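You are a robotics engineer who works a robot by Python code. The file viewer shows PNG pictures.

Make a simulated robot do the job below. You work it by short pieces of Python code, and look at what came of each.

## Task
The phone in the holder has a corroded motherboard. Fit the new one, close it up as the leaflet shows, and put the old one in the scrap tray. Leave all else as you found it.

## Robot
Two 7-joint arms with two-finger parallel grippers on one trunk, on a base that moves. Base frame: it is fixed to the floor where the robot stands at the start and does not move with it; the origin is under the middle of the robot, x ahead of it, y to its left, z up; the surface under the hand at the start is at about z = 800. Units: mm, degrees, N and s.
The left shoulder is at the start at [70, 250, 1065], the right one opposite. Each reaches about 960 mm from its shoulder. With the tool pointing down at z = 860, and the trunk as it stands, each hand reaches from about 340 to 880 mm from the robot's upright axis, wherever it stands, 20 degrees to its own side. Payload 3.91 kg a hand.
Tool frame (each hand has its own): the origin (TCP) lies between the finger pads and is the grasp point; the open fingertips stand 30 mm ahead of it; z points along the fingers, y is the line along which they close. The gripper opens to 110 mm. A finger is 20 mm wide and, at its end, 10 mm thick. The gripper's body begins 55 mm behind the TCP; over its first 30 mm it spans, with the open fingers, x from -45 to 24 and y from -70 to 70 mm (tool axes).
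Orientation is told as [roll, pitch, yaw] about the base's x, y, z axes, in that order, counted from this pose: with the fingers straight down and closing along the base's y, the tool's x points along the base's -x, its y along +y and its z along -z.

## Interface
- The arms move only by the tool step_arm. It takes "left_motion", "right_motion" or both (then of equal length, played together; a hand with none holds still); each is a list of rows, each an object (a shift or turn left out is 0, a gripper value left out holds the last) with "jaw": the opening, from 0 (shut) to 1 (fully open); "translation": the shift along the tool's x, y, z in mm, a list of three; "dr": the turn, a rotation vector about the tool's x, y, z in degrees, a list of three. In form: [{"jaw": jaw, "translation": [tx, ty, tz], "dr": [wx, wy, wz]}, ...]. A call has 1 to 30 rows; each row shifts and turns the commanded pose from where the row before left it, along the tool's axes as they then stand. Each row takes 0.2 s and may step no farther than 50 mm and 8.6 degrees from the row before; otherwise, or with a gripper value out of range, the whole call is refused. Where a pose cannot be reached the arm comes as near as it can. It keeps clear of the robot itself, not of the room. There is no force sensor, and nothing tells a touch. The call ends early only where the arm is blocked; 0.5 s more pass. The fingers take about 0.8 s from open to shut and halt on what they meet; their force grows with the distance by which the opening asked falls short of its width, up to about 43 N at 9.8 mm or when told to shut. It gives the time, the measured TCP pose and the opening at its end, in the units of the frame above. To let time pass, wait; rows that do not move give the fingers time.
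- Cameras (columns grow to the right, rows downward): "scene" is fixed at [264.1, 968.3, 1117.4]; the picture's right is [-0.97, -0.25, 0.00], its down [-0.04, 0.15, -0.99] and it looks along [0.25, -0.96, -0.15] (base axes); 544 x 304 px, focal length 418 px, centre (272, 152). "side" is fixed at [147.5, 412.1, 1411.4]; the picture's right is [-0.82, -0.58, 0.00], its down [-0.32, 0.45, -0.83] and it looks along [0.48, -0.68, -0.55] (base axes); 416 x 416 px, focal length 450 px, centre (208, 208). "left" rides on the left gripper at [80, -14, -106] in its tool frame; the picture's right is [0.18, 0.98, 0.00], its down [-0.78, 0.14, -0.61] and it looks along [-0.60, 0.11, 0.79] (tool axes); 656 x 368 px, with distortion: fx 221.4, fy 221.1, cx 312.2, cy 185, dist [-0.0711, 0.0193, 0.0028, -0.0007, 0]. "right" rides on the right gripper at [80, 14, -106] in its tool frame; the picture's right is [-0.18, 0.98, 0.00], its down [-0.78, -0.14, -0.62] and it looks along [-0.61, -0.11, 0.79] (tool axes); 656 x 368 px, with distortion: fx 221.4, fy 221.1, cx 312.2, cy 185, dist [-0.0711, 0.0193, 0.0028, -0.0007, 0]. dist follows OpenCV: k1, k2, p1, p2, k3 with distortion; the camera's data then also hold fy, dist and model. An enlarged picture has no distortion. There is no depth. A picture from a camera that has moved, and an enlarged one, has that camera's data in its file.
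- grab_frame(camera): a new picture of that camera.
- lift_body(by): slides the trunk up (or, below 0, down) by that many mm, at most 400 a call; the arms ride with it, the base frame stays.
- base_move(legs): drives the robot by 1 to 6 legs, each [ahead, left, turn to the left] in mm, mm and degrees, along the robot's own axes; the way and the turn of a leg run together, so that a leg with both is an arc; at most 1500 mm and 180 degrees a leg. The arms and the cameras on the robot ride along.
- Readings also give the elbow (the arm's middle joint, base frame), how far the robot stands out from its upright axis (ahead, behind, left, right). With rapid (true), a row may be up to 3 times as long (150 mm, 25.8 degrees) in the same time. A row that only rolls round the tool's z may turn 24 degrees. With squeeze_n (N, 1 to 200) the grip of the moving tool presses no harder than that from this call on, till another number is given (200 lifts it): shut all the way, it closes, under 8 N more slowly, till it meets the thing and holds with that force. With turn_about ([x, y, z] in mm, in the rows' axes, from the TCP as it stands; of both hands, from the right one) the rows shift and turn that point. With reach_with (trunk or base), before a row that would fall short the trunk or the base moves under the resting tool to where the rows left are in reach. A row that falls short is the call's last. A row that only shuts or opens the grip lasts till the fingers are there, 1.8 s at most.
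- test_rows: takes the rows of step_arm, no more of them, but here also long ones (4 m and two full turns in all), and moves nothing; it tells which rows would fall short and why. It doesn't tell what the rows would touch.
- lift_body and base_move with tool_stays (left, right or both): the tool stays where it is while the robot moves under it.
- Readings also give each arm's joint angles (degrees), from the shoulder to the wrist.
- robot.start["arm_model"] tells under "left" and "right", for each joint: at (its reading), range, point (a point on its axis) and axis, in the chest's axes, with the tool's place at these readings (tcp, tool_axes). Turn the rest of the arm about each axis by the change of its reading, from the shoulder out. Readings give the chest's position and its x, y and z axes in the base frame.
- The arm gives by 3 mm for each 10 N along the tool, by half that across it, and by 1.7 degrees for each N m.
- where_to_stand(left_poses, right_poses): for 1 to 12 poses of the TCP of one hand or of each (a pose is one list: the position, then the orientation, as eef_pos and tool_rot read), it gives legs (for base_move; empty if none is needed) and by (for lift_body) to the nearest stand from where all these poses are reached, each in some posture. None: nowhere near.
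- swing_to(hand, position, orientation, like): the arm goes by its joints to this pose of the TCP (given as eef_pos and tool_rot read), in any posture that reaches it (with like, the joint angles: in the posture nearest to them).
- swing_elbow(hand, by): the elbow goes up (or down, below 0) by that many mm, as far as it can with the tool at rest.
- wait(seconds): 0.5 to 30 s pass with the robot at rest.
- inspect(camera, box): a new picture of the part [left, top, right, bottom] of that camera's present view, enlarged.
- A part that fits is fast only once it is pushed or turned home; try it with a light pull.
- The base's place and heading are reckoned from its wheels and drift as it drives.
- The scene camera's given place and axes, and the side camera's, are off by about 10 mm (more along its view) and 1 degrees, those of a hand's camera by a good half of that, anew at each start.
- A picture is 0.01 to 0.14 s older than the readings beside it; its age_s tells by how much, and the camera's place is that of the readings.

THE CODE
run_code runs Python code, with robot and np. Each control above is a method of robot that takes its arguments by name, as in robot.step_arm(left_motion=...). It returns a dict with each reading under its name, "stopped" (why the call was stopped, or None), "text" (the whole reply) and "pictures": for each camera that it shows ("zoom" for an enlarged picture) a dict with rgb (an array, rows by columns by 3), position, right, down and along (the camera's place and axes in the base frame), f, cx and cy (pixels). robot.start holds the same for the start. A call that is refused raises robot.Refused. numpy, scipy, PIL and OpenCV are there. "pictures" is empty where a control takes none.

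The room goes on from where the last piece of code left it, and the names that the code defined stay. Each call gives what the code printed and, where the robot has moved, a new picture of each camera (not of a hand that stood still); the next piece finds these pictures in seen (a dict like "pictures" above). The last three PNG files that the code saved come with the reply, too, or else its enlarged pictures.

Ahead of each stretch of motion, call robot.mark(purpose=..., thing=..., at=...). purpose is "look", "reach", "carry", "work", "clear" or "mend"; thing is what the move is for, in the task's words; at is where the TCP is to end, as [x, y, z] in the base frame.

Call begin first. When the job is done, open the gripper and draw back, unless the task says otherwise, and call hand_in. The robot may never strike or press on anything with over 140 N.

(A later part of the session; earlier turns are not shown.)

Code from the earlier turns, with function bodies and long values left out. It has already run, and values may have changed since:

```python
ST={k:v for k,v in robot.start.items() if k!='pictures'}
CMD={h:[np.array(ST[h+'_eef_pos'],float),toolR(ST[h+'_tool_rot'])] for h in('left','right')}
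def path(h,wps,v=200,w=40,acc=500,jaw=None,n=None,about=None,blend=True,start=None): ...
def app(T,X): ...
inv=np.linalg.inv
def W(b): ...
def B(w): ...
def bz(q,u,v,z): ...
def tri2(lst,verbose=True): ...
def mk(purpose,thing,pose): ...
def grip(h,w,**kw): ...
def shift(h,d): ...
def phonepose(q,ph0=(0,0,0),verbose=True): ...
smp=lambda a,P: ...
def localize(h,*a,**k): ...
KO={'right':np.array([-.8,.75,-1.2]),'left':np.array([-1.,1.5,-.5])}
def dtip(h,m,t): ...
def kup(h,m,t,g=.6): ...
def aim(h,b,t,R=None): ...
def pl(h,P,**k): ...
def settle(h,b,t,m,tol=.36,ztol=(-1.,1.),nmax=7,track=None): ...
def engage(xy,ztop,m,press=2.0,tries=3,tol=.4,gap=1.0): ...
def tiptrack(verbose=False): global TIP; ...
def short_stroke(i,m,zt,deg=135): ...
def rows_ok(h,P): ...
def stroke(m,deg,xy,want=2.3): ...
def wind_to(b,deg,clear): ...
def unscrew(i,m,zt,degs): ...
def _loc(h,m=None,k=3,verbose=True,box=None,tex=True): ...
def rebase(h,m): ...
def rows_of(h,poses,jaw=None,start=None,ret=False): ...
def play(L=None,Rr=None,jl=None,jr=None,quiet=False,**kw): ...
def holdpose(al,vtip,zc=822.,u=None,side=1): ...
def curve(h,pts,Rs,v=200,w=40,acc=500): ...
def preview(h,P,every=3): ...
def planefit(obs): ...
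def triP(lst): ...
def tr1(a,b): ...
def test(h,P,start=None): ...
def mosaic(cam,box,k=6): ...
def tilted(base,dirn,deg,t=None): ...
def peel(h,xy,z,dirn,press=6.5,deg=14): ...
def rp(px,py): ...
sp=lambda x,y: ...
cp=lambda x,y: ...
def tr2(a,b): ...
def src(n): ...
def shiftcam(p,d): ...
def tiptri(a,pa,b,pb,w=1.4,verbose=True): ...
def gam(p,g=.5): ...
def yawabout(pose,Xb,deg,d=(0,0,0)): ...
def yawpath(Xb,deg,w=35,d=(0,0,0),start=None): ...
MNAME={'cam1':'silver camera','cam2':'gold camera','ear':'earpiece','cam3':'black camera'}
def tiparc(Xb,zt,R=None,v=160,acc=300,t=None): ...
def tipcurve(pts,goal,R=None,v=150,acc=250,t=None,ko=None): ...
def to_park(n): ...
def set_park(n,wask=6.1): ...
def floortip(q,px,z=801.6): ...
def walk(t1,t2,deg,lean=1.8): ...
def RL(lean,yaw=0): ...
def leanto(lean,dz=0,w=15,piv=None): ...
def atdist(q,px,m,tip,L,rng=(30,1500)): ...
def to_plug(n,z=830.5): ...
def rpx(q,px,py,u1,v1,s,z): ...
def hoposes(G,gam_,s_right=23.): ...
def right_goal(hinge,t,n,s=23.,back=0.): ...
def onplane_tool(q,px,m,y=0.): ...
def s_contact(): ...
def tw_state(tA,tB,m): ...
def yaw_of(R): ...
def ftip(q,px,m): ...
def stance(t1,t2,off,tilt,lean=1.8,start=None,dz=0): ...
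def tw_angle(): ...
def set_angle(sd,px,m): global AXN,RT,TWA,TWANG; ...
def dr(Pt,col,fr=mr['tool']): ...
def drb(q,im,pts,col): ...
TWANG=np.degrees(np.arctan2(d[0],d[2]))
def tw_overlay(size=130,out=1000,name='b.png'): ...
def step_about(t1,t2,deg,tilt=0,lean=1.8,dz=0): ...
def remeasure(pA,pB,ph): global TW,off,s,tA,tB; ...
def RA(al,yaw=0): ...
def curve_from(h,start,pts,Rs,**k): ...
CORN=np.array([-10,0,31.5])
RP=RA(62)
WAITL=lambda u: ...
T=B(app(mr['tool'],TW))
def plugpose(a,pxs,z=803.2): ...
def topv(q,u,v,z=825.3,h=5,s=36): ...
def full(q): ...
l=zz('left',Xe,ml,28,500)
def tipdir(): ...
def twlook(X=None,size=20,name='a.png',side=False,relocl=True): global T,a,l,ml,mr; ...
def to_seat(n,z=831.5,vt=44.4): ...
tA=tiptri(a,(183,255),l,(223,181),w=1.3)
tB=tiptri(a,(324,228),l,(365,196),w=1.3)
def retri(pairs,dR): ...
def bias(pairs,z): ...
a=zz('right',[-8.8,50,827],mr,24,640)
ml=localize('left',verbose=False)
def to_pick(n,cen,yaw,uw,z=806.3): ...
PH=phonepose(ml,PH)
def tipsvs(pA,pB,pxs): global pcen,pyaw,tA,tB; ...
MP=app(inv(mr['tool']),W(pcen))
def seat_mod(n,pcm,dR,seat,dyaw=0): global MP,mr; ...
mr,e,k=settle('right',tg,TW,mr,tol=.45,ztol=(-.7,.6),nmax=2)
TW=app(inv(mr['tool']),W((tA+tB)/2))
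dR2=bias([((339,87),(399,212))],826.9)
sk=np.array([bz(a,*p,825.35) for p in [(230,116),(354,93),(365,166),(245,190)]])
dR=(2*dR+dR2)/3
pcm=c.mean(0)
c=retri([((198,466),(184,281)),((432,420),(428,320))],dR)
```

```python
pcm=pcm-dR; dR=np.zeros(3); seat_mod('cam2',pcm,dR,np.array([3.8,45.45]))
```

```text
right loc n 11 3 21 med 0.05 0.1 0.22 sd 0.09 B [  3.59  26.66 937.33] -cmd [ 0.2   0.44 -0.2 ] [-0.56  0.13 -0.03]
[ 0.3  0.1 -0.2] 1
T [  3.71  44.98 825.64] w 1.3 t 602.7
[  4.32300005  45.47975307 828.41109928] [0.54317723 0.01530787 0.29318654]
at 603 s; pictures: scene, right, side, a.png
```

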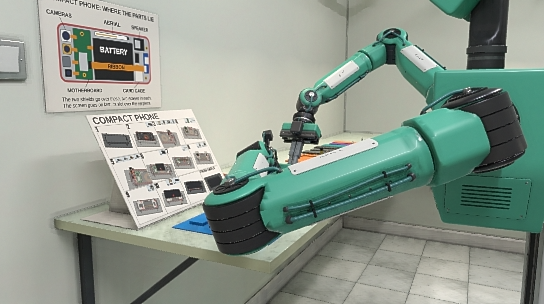

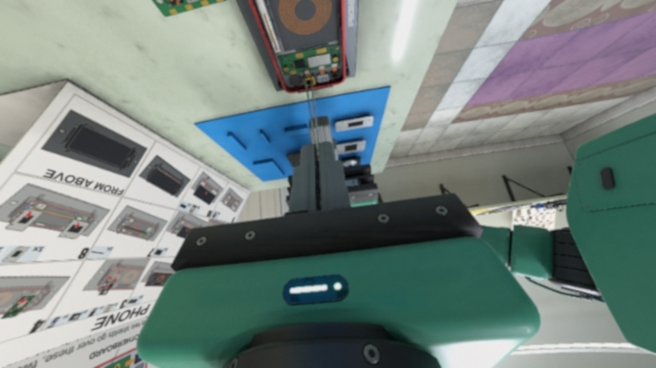

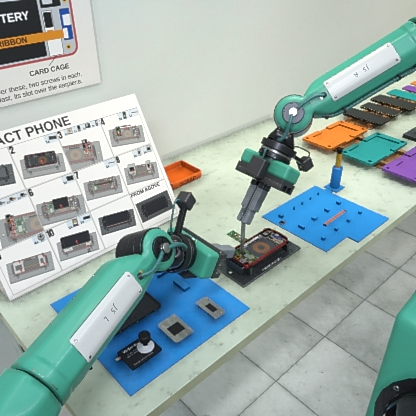

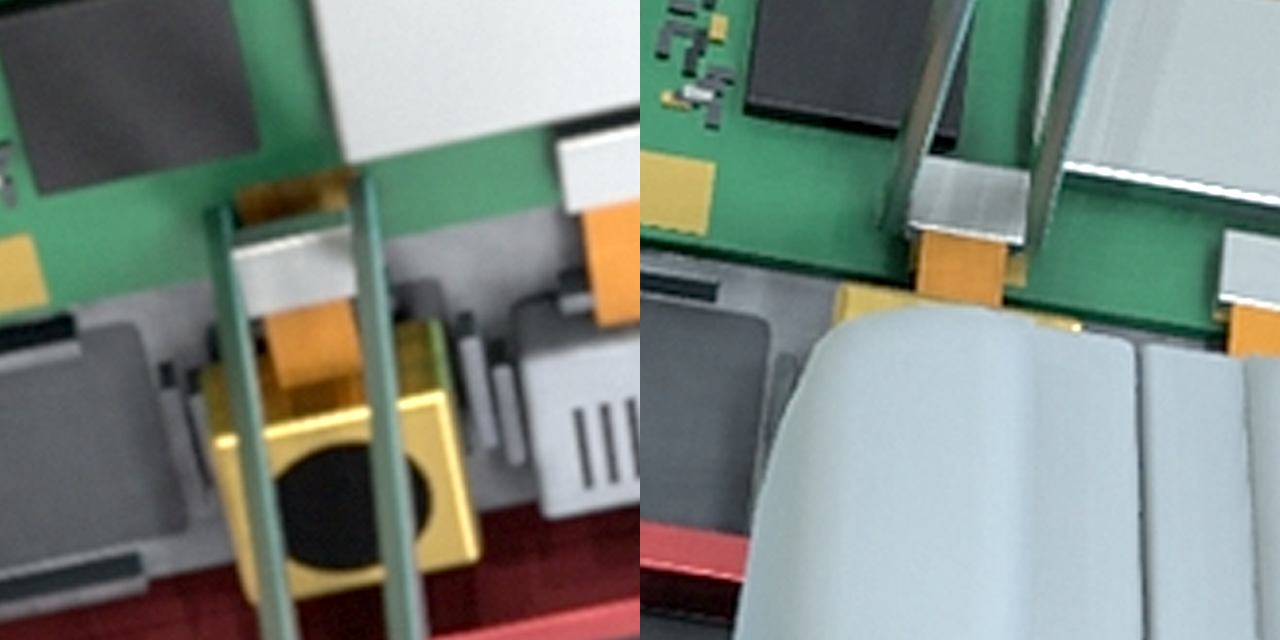

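```python
kup('left',ml,CORN,.6); print(KO['left'])
g1=aim('left',[2,61,838],CORN,RP); g2=aim('left',[2,58.3,832.3],CORN,RP)
PL=path('left',[g1,g2],v=40,acc=80); gr=shift('right',[-.45,0,-.1])
mk('reach',MNAME['cam2'],g2); play(PL,[gr],quiet=True); twlook([4,52,827.5],30); print(B(app(ml['tool'],CORN)),B(app(mr['tool'],MP))+dR)
```

```text
[0.10332374 0.66847026 0.32294732]
T [  3.6   45.04 825.41] w 1.3 t 604.4
[  2.08767593  57.87663323 832.08677774] [  4.20571272  45.53406002 828.18612943]
at 604 s; pictures: scene, left, side, a.png
```

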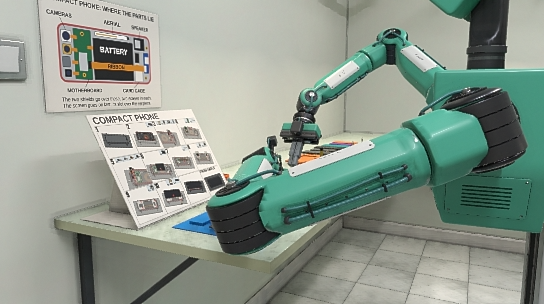

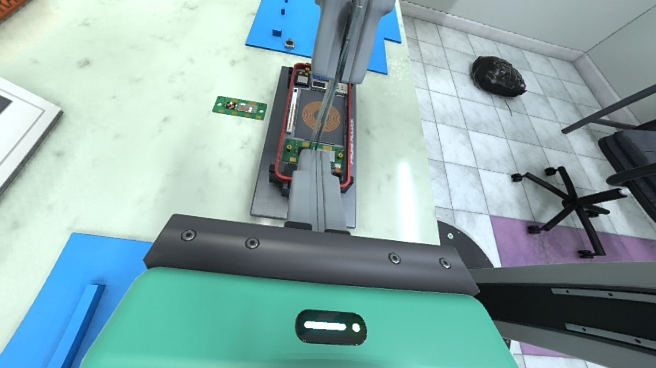

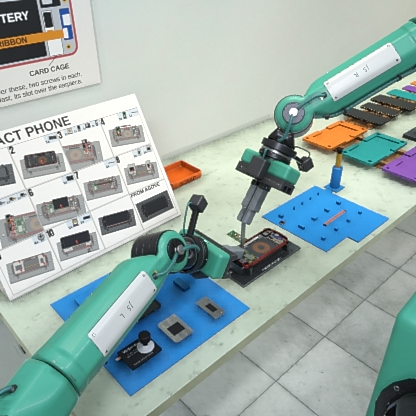

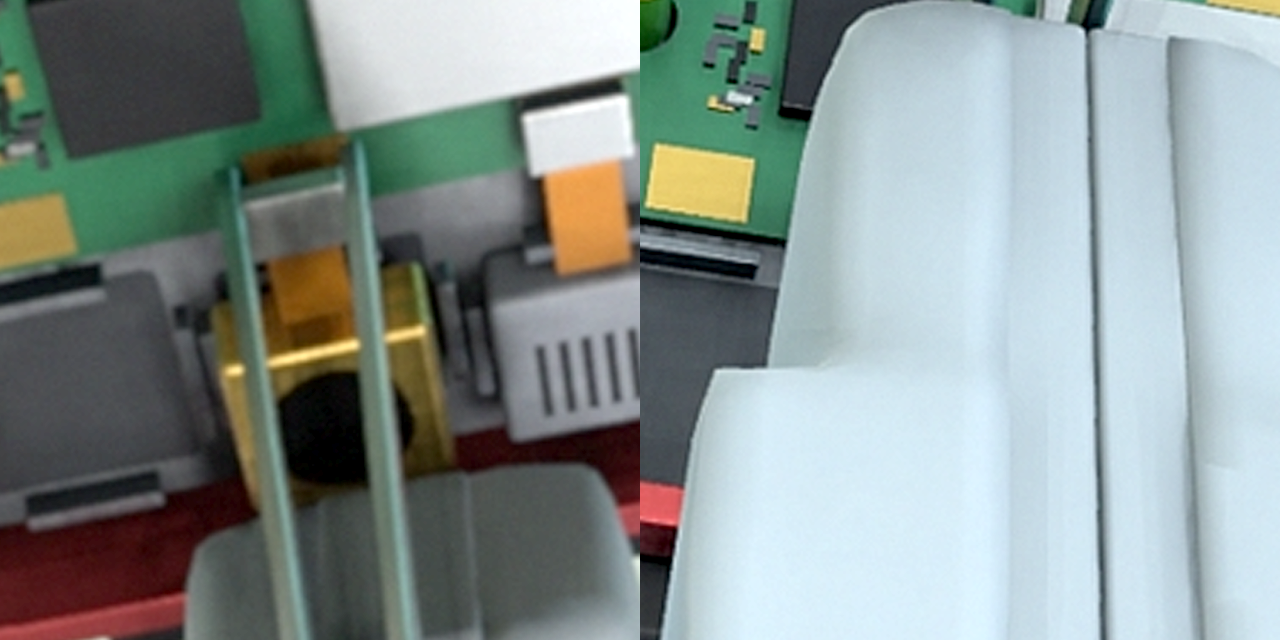

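```python
kup('left',ml,CORN,.8); print(KO['left'])
g2=aim('left',[2,57.1,827.1],CORN,RP)
mk('work',MNAME['cam2'],g2); pl('left',path('left',[g2],v=7,acc=40)); twlook([4,52,827.5],30); print(B(app(ml['tool'],CORN)),B(app(mr['tool'],MP))+dR)
```

```text
[0.19098923 0.31746928 0.14917271]
T [  3.55  45.08 825.38] w 1.3 t 605.5
[  1.92244744  57.56142912 829.2538122 ] [  4.15363193  45.57082642 828.16060117]
at 606 s; pictures: scene, side, a.png
```

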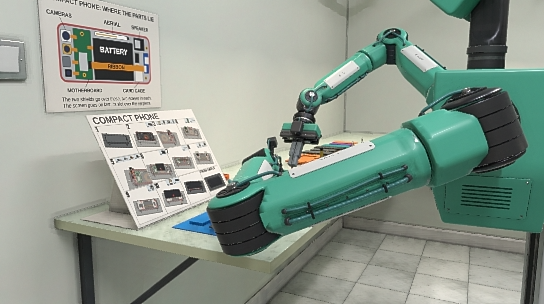

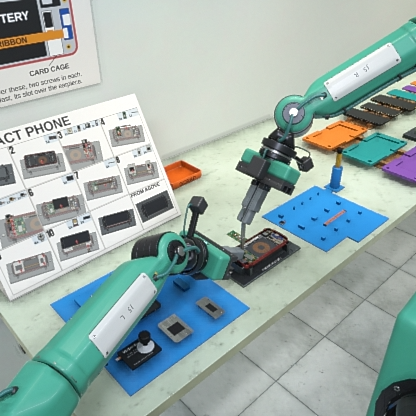

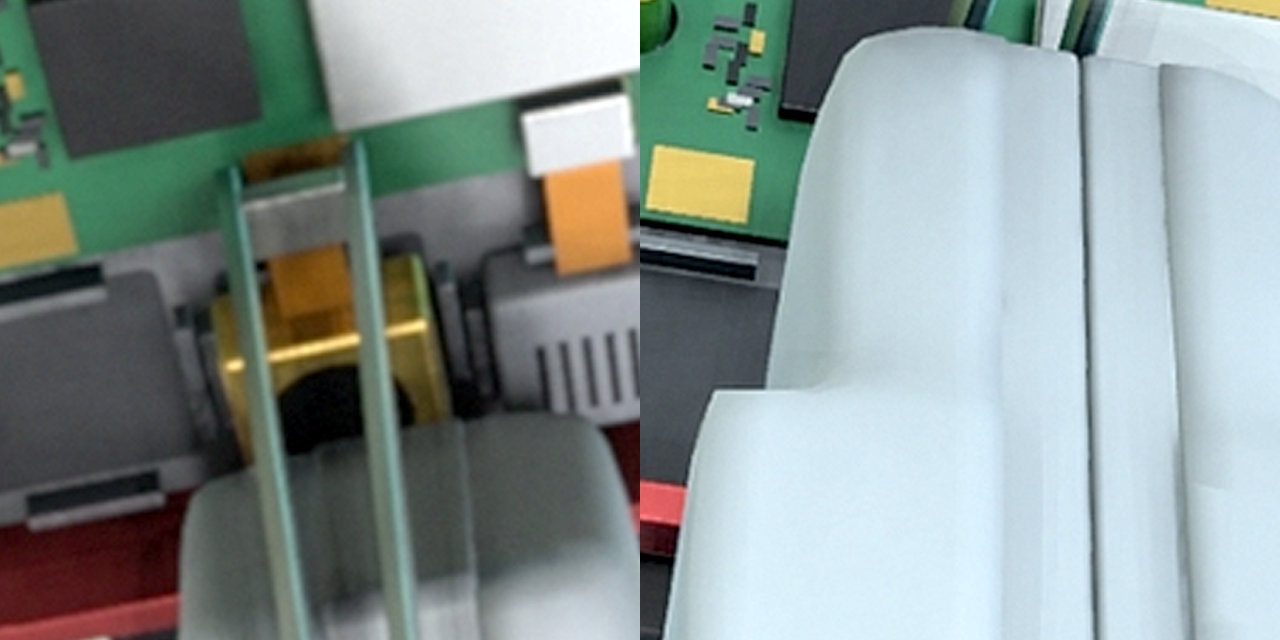

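```python
grip('right',0,squeeze_n=3,quiet=True); print(ST['right_width']); twlook([4,52,827.5],30); print(B(app(ml['tool'],CORN)))
```

```text
2.5
T [  3.43  45.33 825.48] w 2.5 t 606.3
[  2.02989814  57.57653572 828.69727746]
at 606 s; pictures: scene, side, a.png
```

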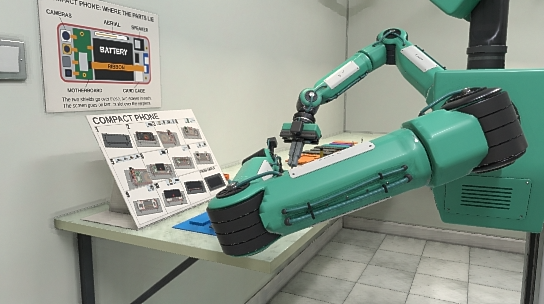

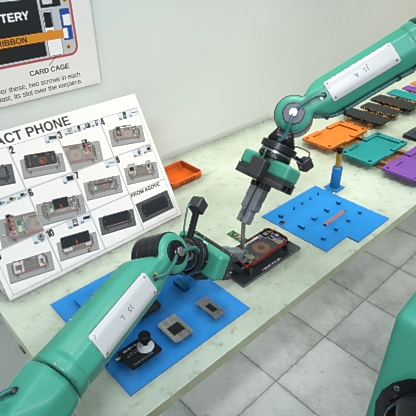

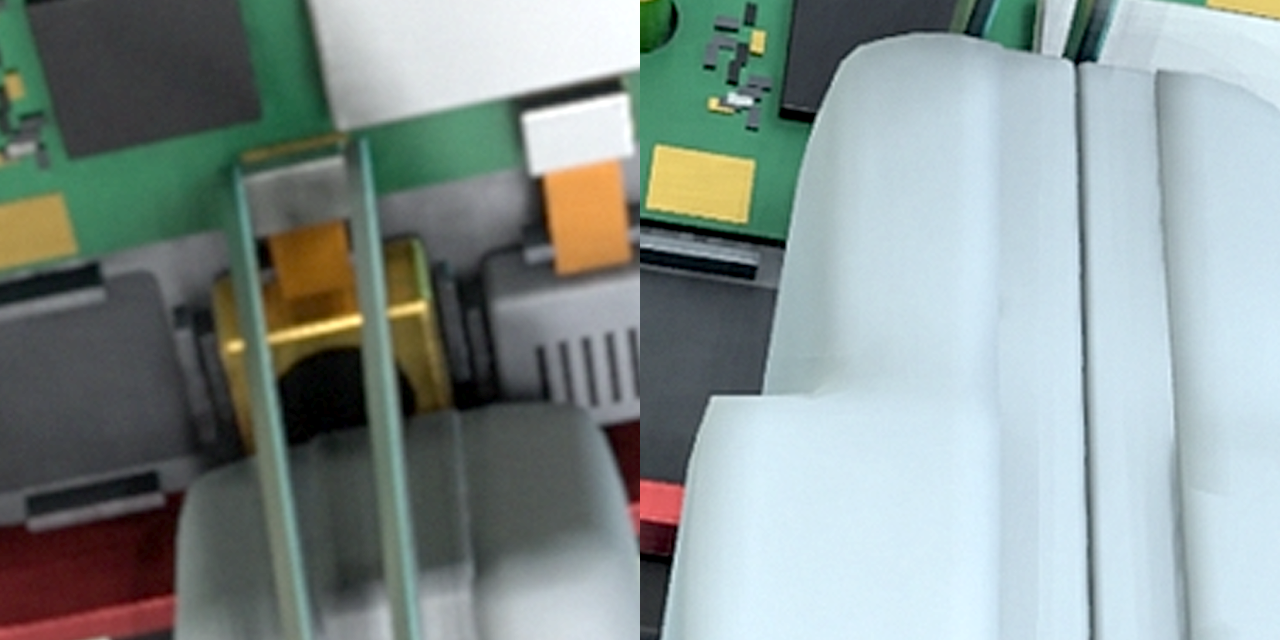

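```python
print([(bz(a,*p,826.5)).round(2) for p in [(244,176),(345,155),(352,218),(256,238)]], dtip('right',mr,TW))
g=shift('right',[.2,0,3.2]); mk('clear',MNAME['cam2'],g)
pl('right',path('right',[g],v=5,acc=30),jr=0,squeeze_n=4); twlook([4,52,827.5],30,relocl=False); print(dtip('right',mr,TW))
```

```text
[array([  6.04,  43.86, 826.52]), array([  1.39,  43.86, 826.52]), array([  1.64,  47.45, 826.53]), array([  6.14,  47.46, 826.53])] [ 0.45244231 -0.05128776 -0.06508327]
T [  3.4   45.41 828.42] w 2.0 t 607.6
[ 0.23069521  0.0133925  -0.34410697]
at 608 s; pictures: scene, right, side, a.png
```

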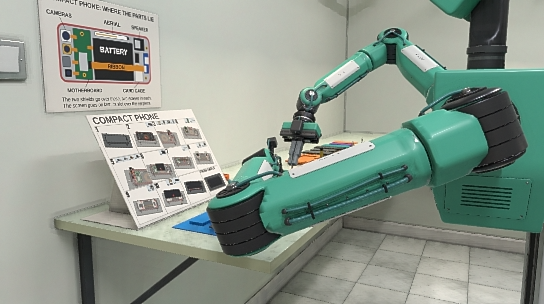

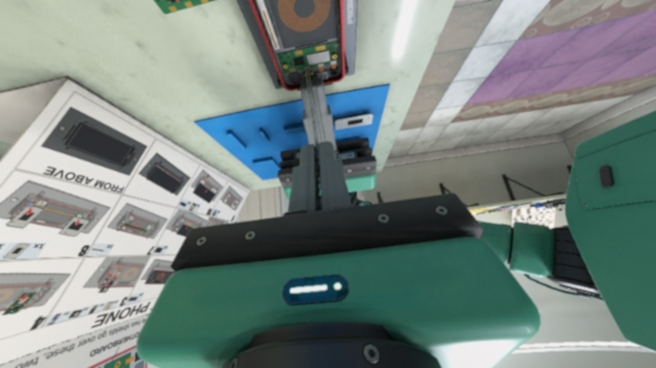

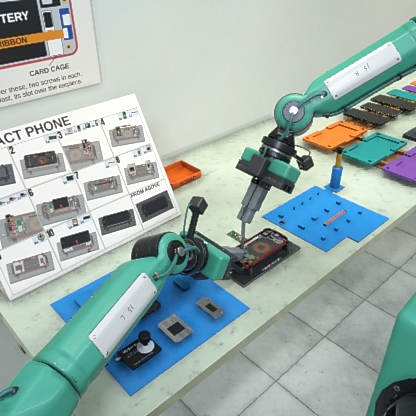

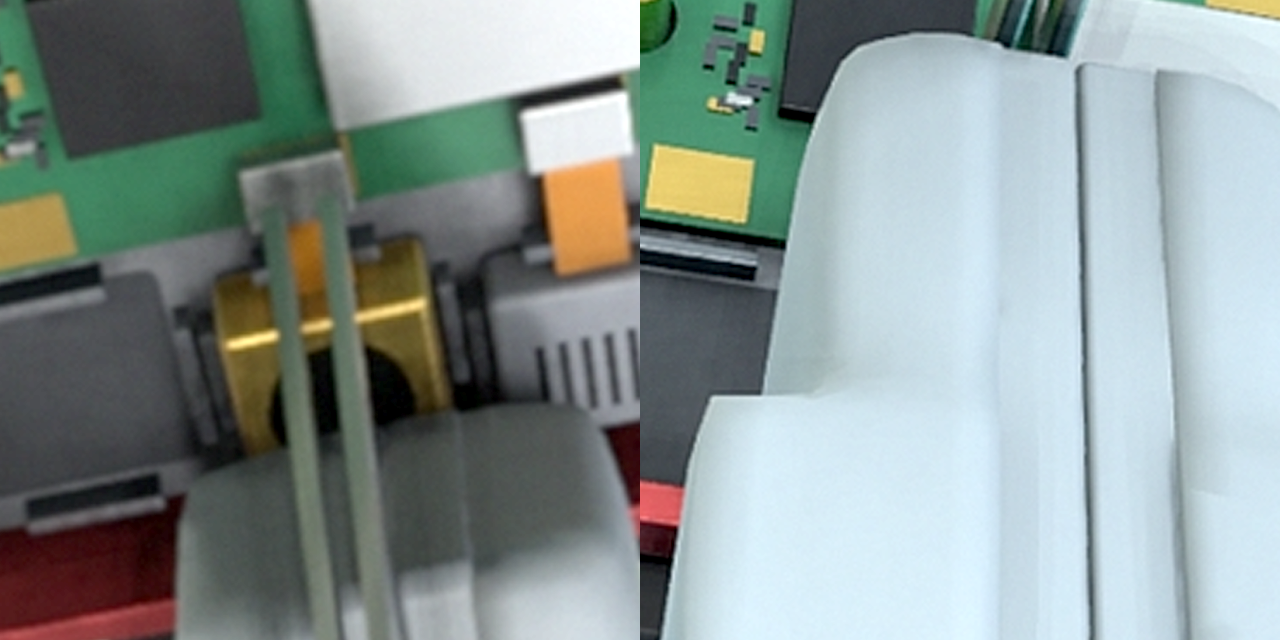

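```python
g=shift('right',[.2,0,-3.9]); mk('work',MNAME['cam2'],shift('right',[.2,0,-7]))
pl('right',path('right',[g],v=6,acc=30)); grip('right',0,squeeze_n=2,quiet=True); twlook([4,52,827.5],30,relocl=False); print(dtip('right',mr,TW))
dz=(826.75-3.3)-T[2]; d=dtip('right',mr,TW)[2]; dz-=max(0,1.9-d); print(dz)
g=shift('right',[0,0,max(dz,-4)]); pl('right',path('right',[g],v=5,acc=30)); grip('right',0,squeeze_n=200,quiet=True); twlook([4,52,827.5],30,relocl=False); print(dtip('right',mr,TW))
```

```text
right loc n 11 3 21 med 0.06 0.12 0.21 sd 0.09 B [  3.37  27.33 935.69] -cmd [0.07 0.52 1.54] [-0.2   0.04 -0.07]
T [  3.38  45.54 826.31] w 2.2 t 609.1
[0.01052816 0.12892039 1.47667597]
-3.27850493329961
right loc n 11 3 22 med 0.06 0.1 0.21 sd 0.09 B [  2.98  27.24 933.15] -cmd [-0.33  0.39  2.31] [-0.44 -0.05 -0.08]
T [  3.18  45.   823.7 ] w 0.8 t 610.7
[-0.19899128 -0.44542654  2.17173012]
at 611 s; pictures: scene, right, side, a.png
```

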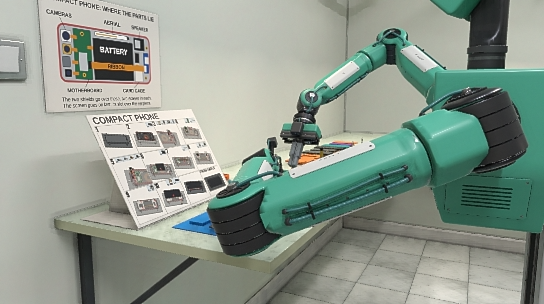

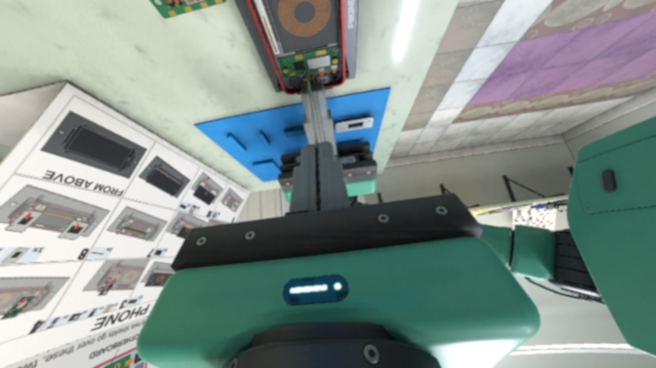

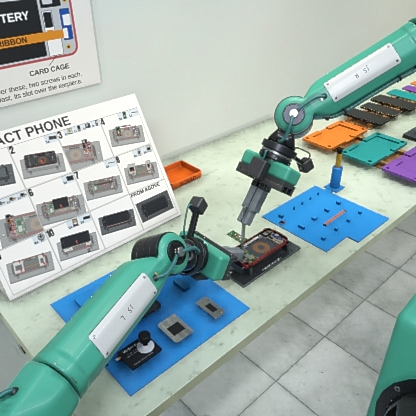

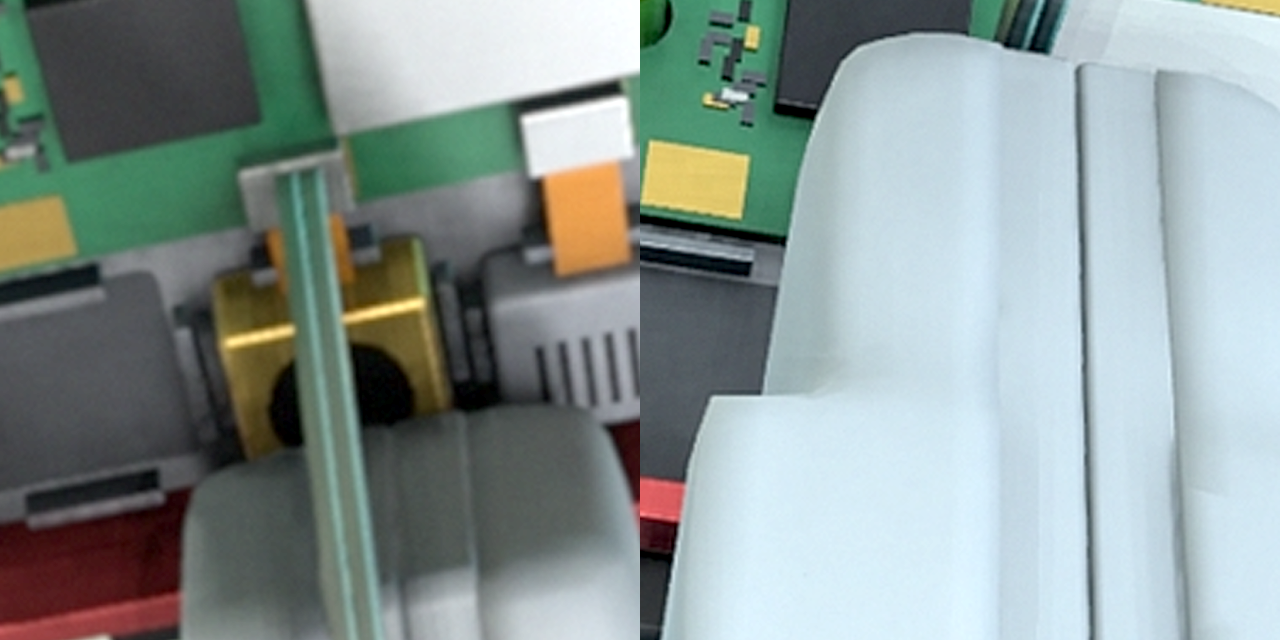

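```python
tp=bz(a,297,173,826.75)+[0,.65,0]; print(tp, TW)
TW=app(inv(mr['tool']),W(tp)); print(TW); TW[1]=0
sd=tw_overlay(); print(phonepose(mr,PH))
```

```text
[  3.64097739  44.62571787 826.77363596] [48.96823577  0.         99.48738334]
[47.49328437 -0.46962105 96.76397764]
 phone [-0.07  0.28  0.11] [('on', 19, np.float64(0.01)), ('of', 23, np.float64(-0.0)), ('ol', 11, np.float64(-0.0))]
[-0.06982631  0.27646111  0.1088491 ]
at 611 s; pictures: b.png
```

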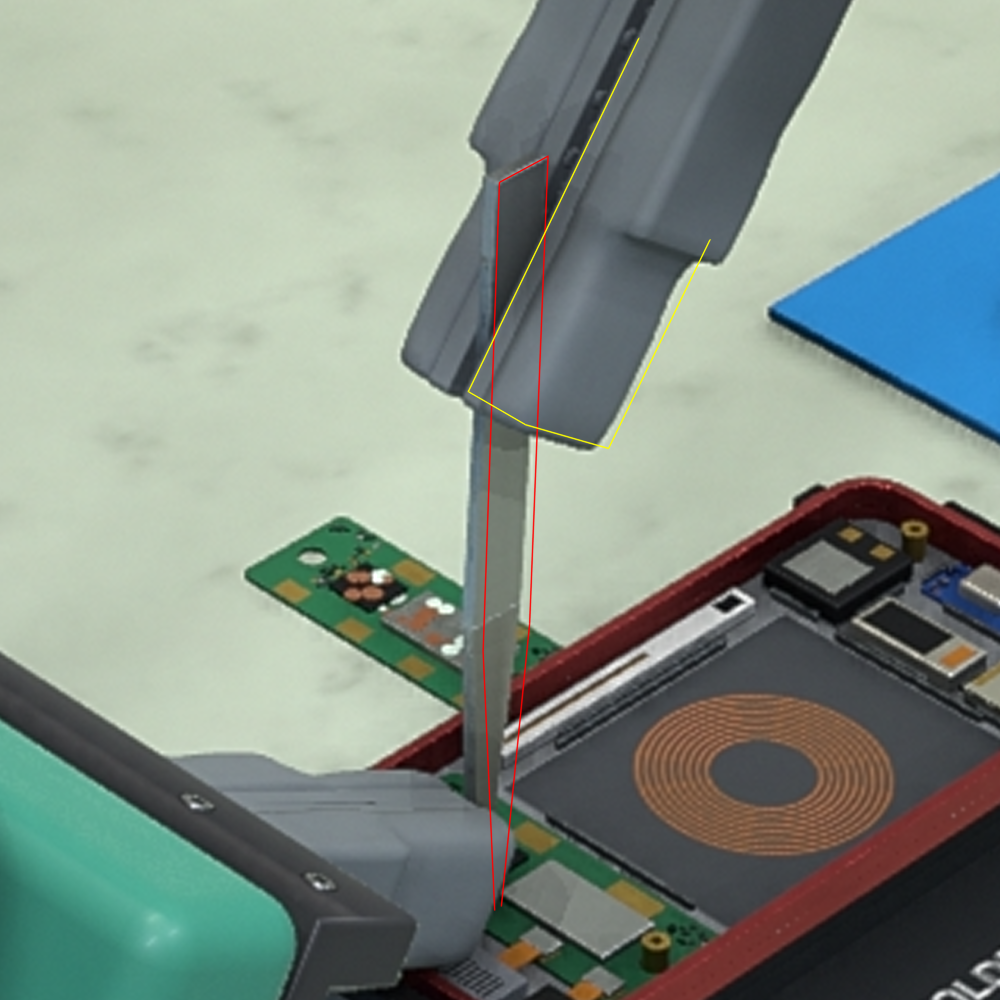

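```python
set_angle(sd,(493,179),mr); TW[1]=-.3
lb=to_pick('cam1',np.array([41.65,-141.65]),5.3,12.5,z=806.0)
```

```text
heel [-24.2   0.    3.2] L 117.9 angle 35.3 s 26.8 axis x 0.2
[[4.0, 45.0, 830.0], [5.0, 41.0, 844.0], [7.0, 17.0, 847.0], [10.0, -12.0, 846.0], [15.0, -42.0, 846.0], [22.0, -71.0, 846.0], [30.0, -100.0, 846.0], [38.0, -129.0, 844.0], [41.0, -141.0, 825.0], [41.0, -141.0, 810.0], [41.0, -141.0, 806.0]]
every row is in reach
T [  41.94 -142.75  805.2 ] w 0.8 t 613.3
[-0.09  0.13] 5.357260143996403
at 613 s; pictures: scene, right, left, side, a.png, b.png
```

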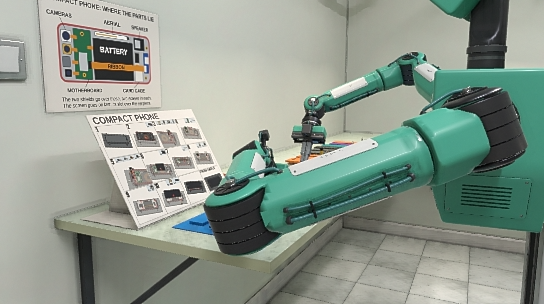

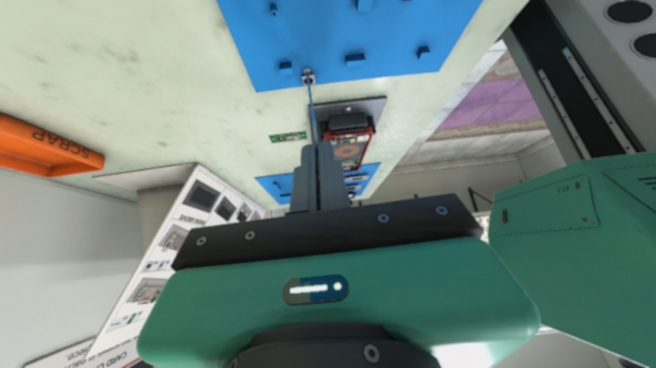

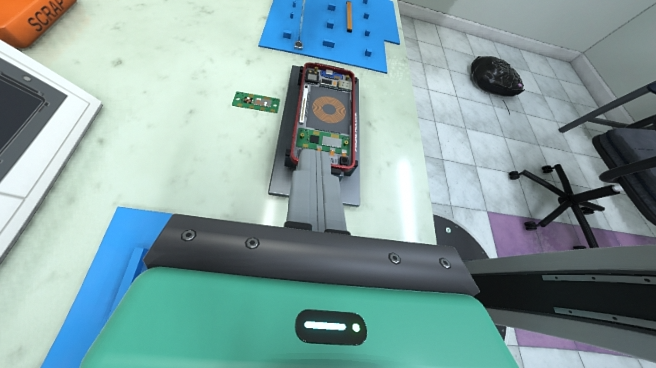

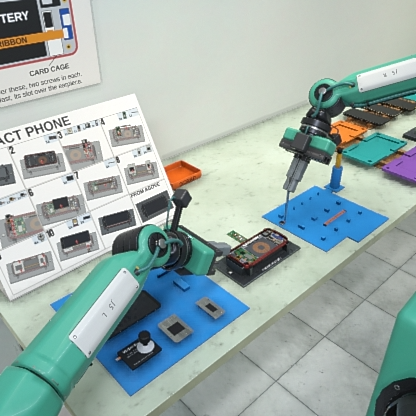

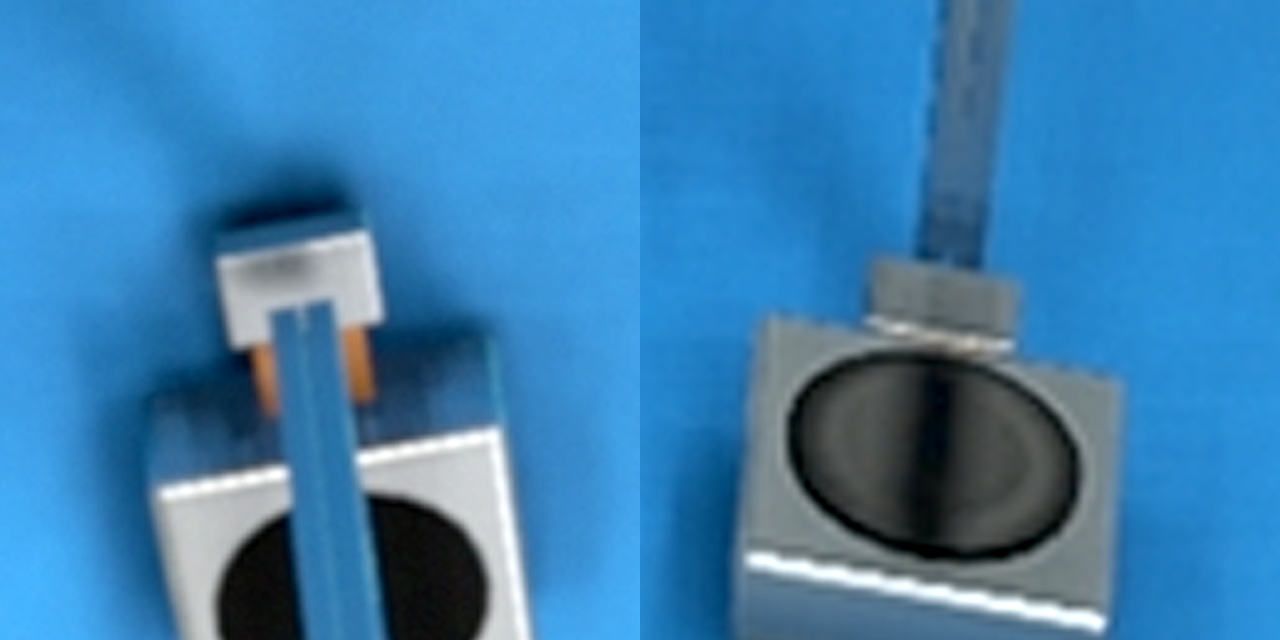

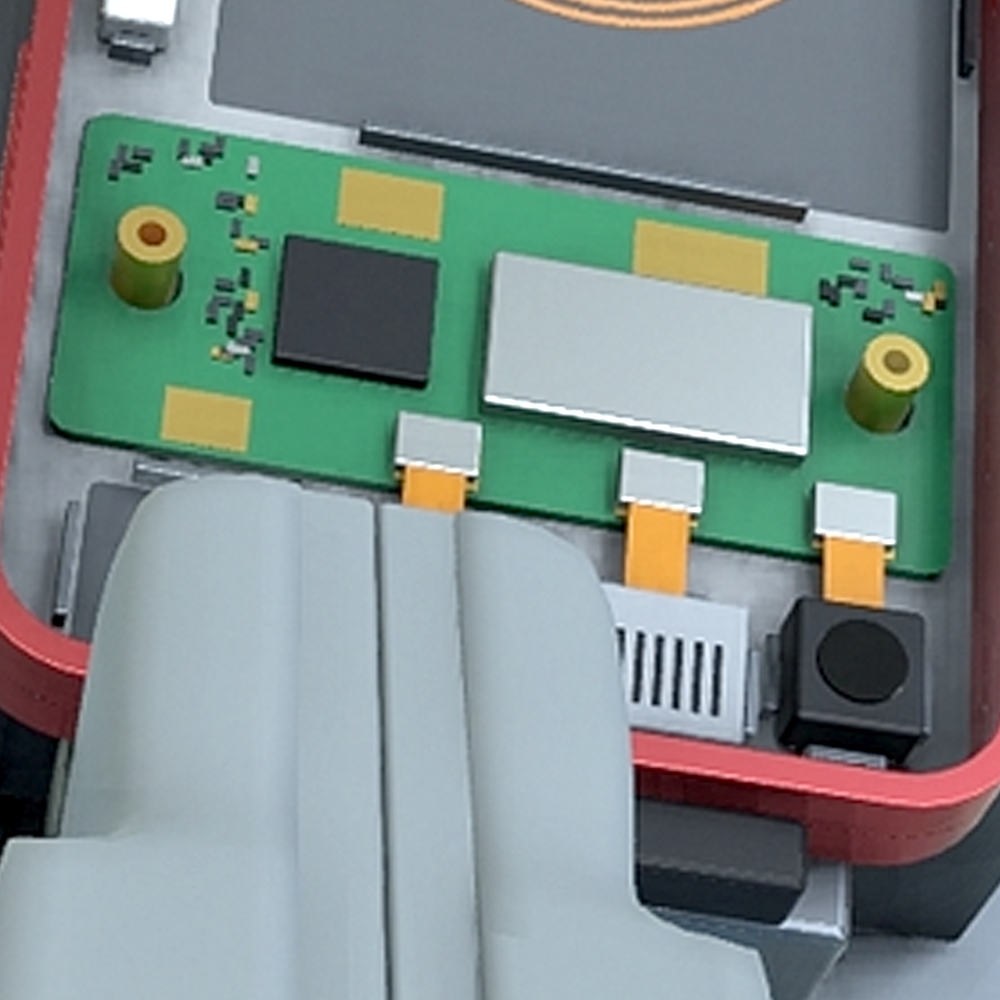

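```python
pcen,pyaw=plugpose(a,[(217,257),(368,229),(383,323),(231,348)])
pt=np.array([B(tri2([(a,*pa),(l,*pb)],False)) for pa,pb in [((217,257),(233,257)),((368,229),(381,280)),((383,323),(373,350)),((231,348),(226,323))]]).mean(0)
tt=tiptri(a,(300,306),l,(309,266)); print(pt,tt,tt-pt,T-pcen)
ax=np.array([-np.sin(np.radians(pyaw)),np.cos(np.radians(pyaw)),0]); tg=np.r_[pcen[:2],804.1]-.1*ax
kup('right',mr,TW,.8); g=aim('right',tg,TW,RL(TWANG+.4,pyaw)); mk('reach',MNAME['cam1'],g)
pl('right',path('right',[g],v=10,w=10,about=TW)); mr=localize('right',verbose=False)
mr,e,k=settle('right',tg,TW,mr,tol=.45,ztol=(-.5,.8),nmax=2); print(e.round(2),k)
twlook([pcen[0],pcen[1],804],20); print(tipdir(),yaw_of(mr['tool'][:3,:3]))
```

```text
[[44.62, -143.72, 803.13], [39.89, -144.04, 803.13], [39.66, -140.33, 803.13], [44.5, -140.12, 803.13]] centre [  42.17 -142.05  803.13] yaw 3.1 2.7
B [  42.23 -142.85  805.24] miss [0.04, 0.04]
[  42.22486267 -142.68616329  803.75884947] [  42.22569358 -142.84893356  805.24406569] [ 0.00083091 -0.16277027  1.48521622] [-0.23132978 -0.69356855  2.0765764 ]
[0.14 0.43 0.03] 0
T [  42.04 -142.59  804.08] w 0.8 t 614.0
[-0.08 -0.17] 3.256113631061447
at 614 s; pictures: scene, side, a.png
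```

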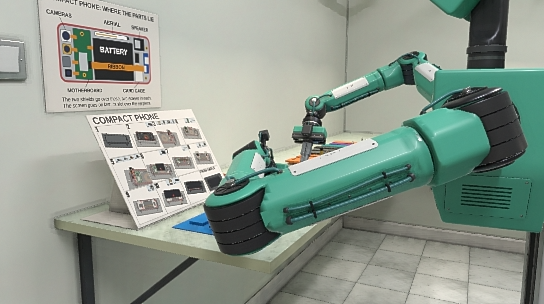

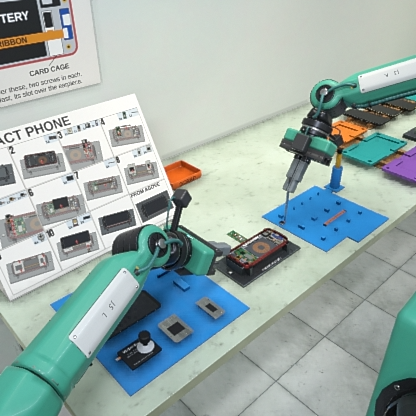

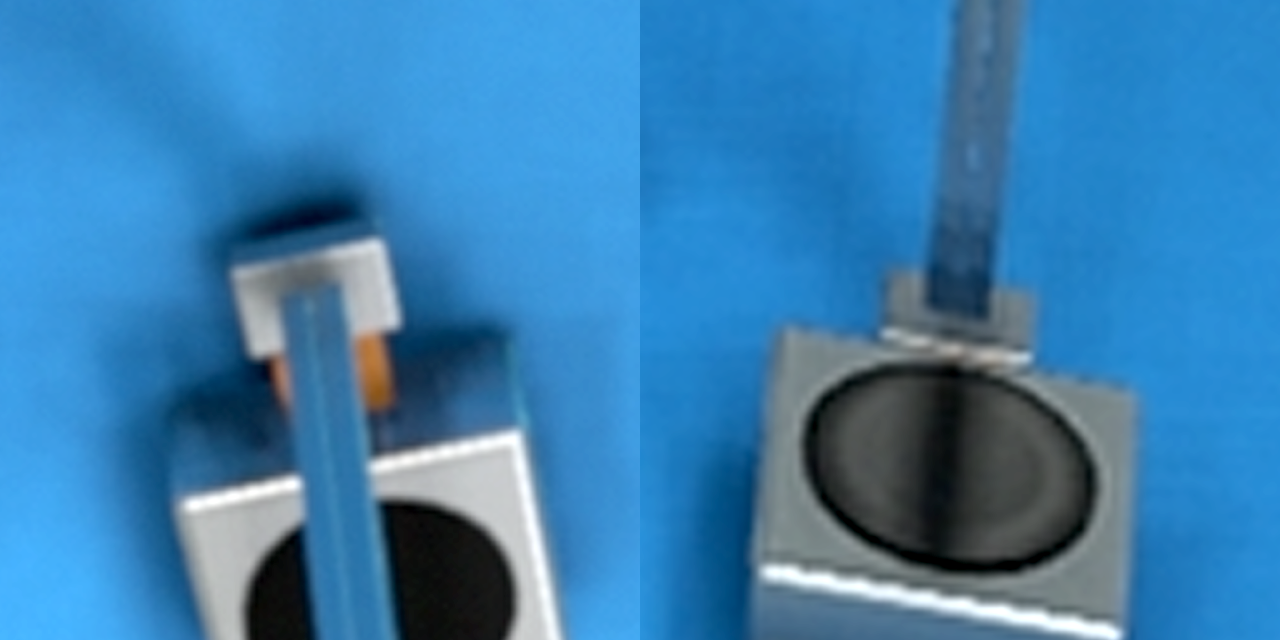

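```python
mk('reach',MNAME['cam1'],CMD['right']); grip('right',3.4,quiet=True); print(ST['right_width']); twlook([pcen[0],pcen[1]+3,804],24,relocl=False)
```

```text
3.8
T [  41.65 -141.82  804.31] w 3.8 t 615.0
at 615 s; pictures: scene, side, a.png
```

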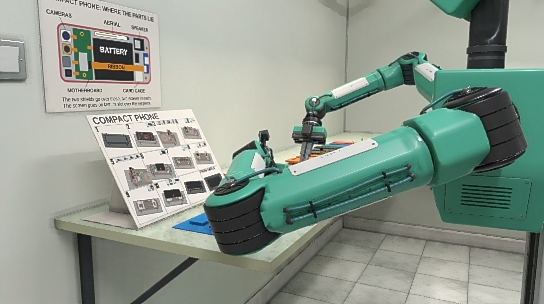

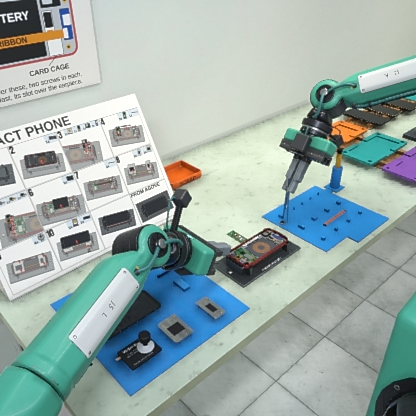

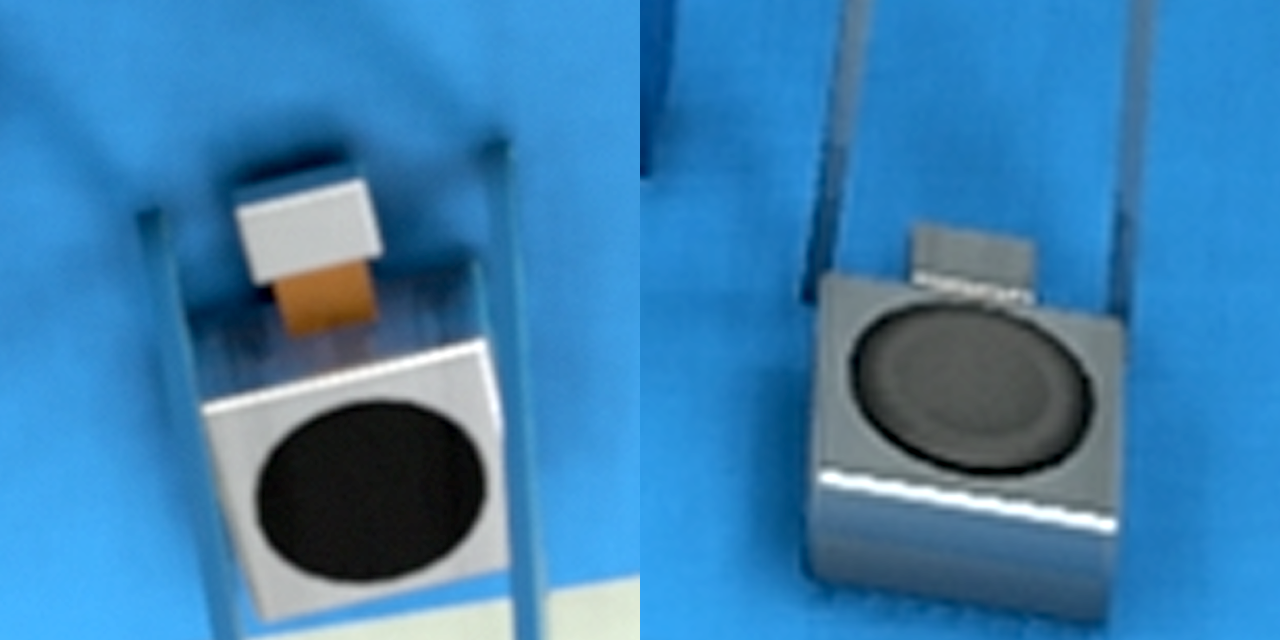

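```python
rel=tipsvs((149,213),(498,143),[(236,208),(365,178),(383,256),(253,285)]); print(tA,tB)
```

```text
[[44.62, -143.97, 803.13], [39.79, -144.35, 803.13], [39.51, -140.67, 803.13], [44.46, -140.32, 803.13]] centre [  42.09 -142.33  803.13] yaw 4.2 3.4
[(5.74, -0.27), (-7.36, 0.17)] 3.1
s 24.1 gap 12.1 N 0.075 w 4.77 pad-tips [ 0.5  0.4 84.6]
[  47.83485393 -142.16979735  801.52680138] [  34.74087396 -142.69614219  801.52574208]
at 615 s; pictures: none, as the robot has not moved
```

```python
mk('reach',MNAME['cam1'],CMD['right']); grip('right',0,squeeze_n=4,quiet=True); print(ST['right_width']); twlook([pcen[0],pcen[1]+3,804],24,relocl=False)
```

```text
2.5
T [  42.45 -141.55  804.45] w 2.5 t 616.2
at 616 s; pictures: scene, side, a.png
```

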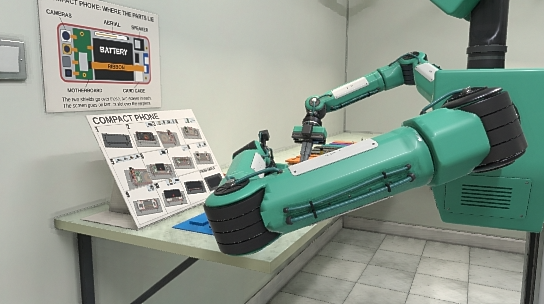

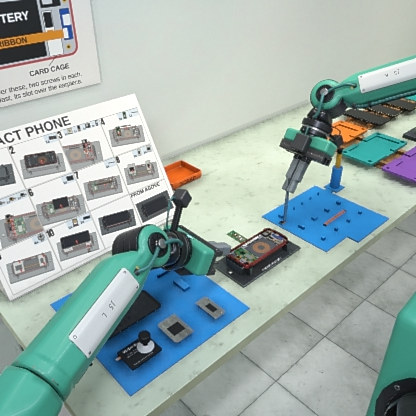

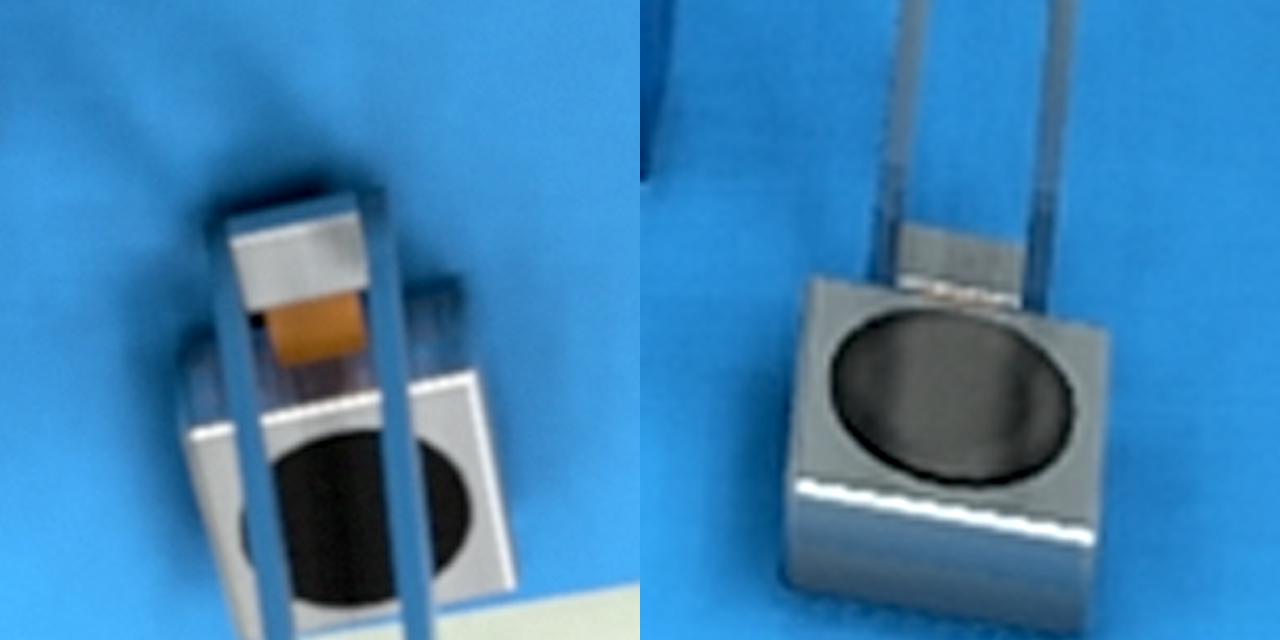

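```python
grip('right',0,squeeze_n=200,quiet=True); twlook([pcen[0],pcen[1]+3,804],24,relocl=False); sd=tw_overlay()
```

```text
T [  42.19 -142.27  804.42] w 1.5 t 616.7
at 617 s; pictures: scene, side, a.png, b.png
```

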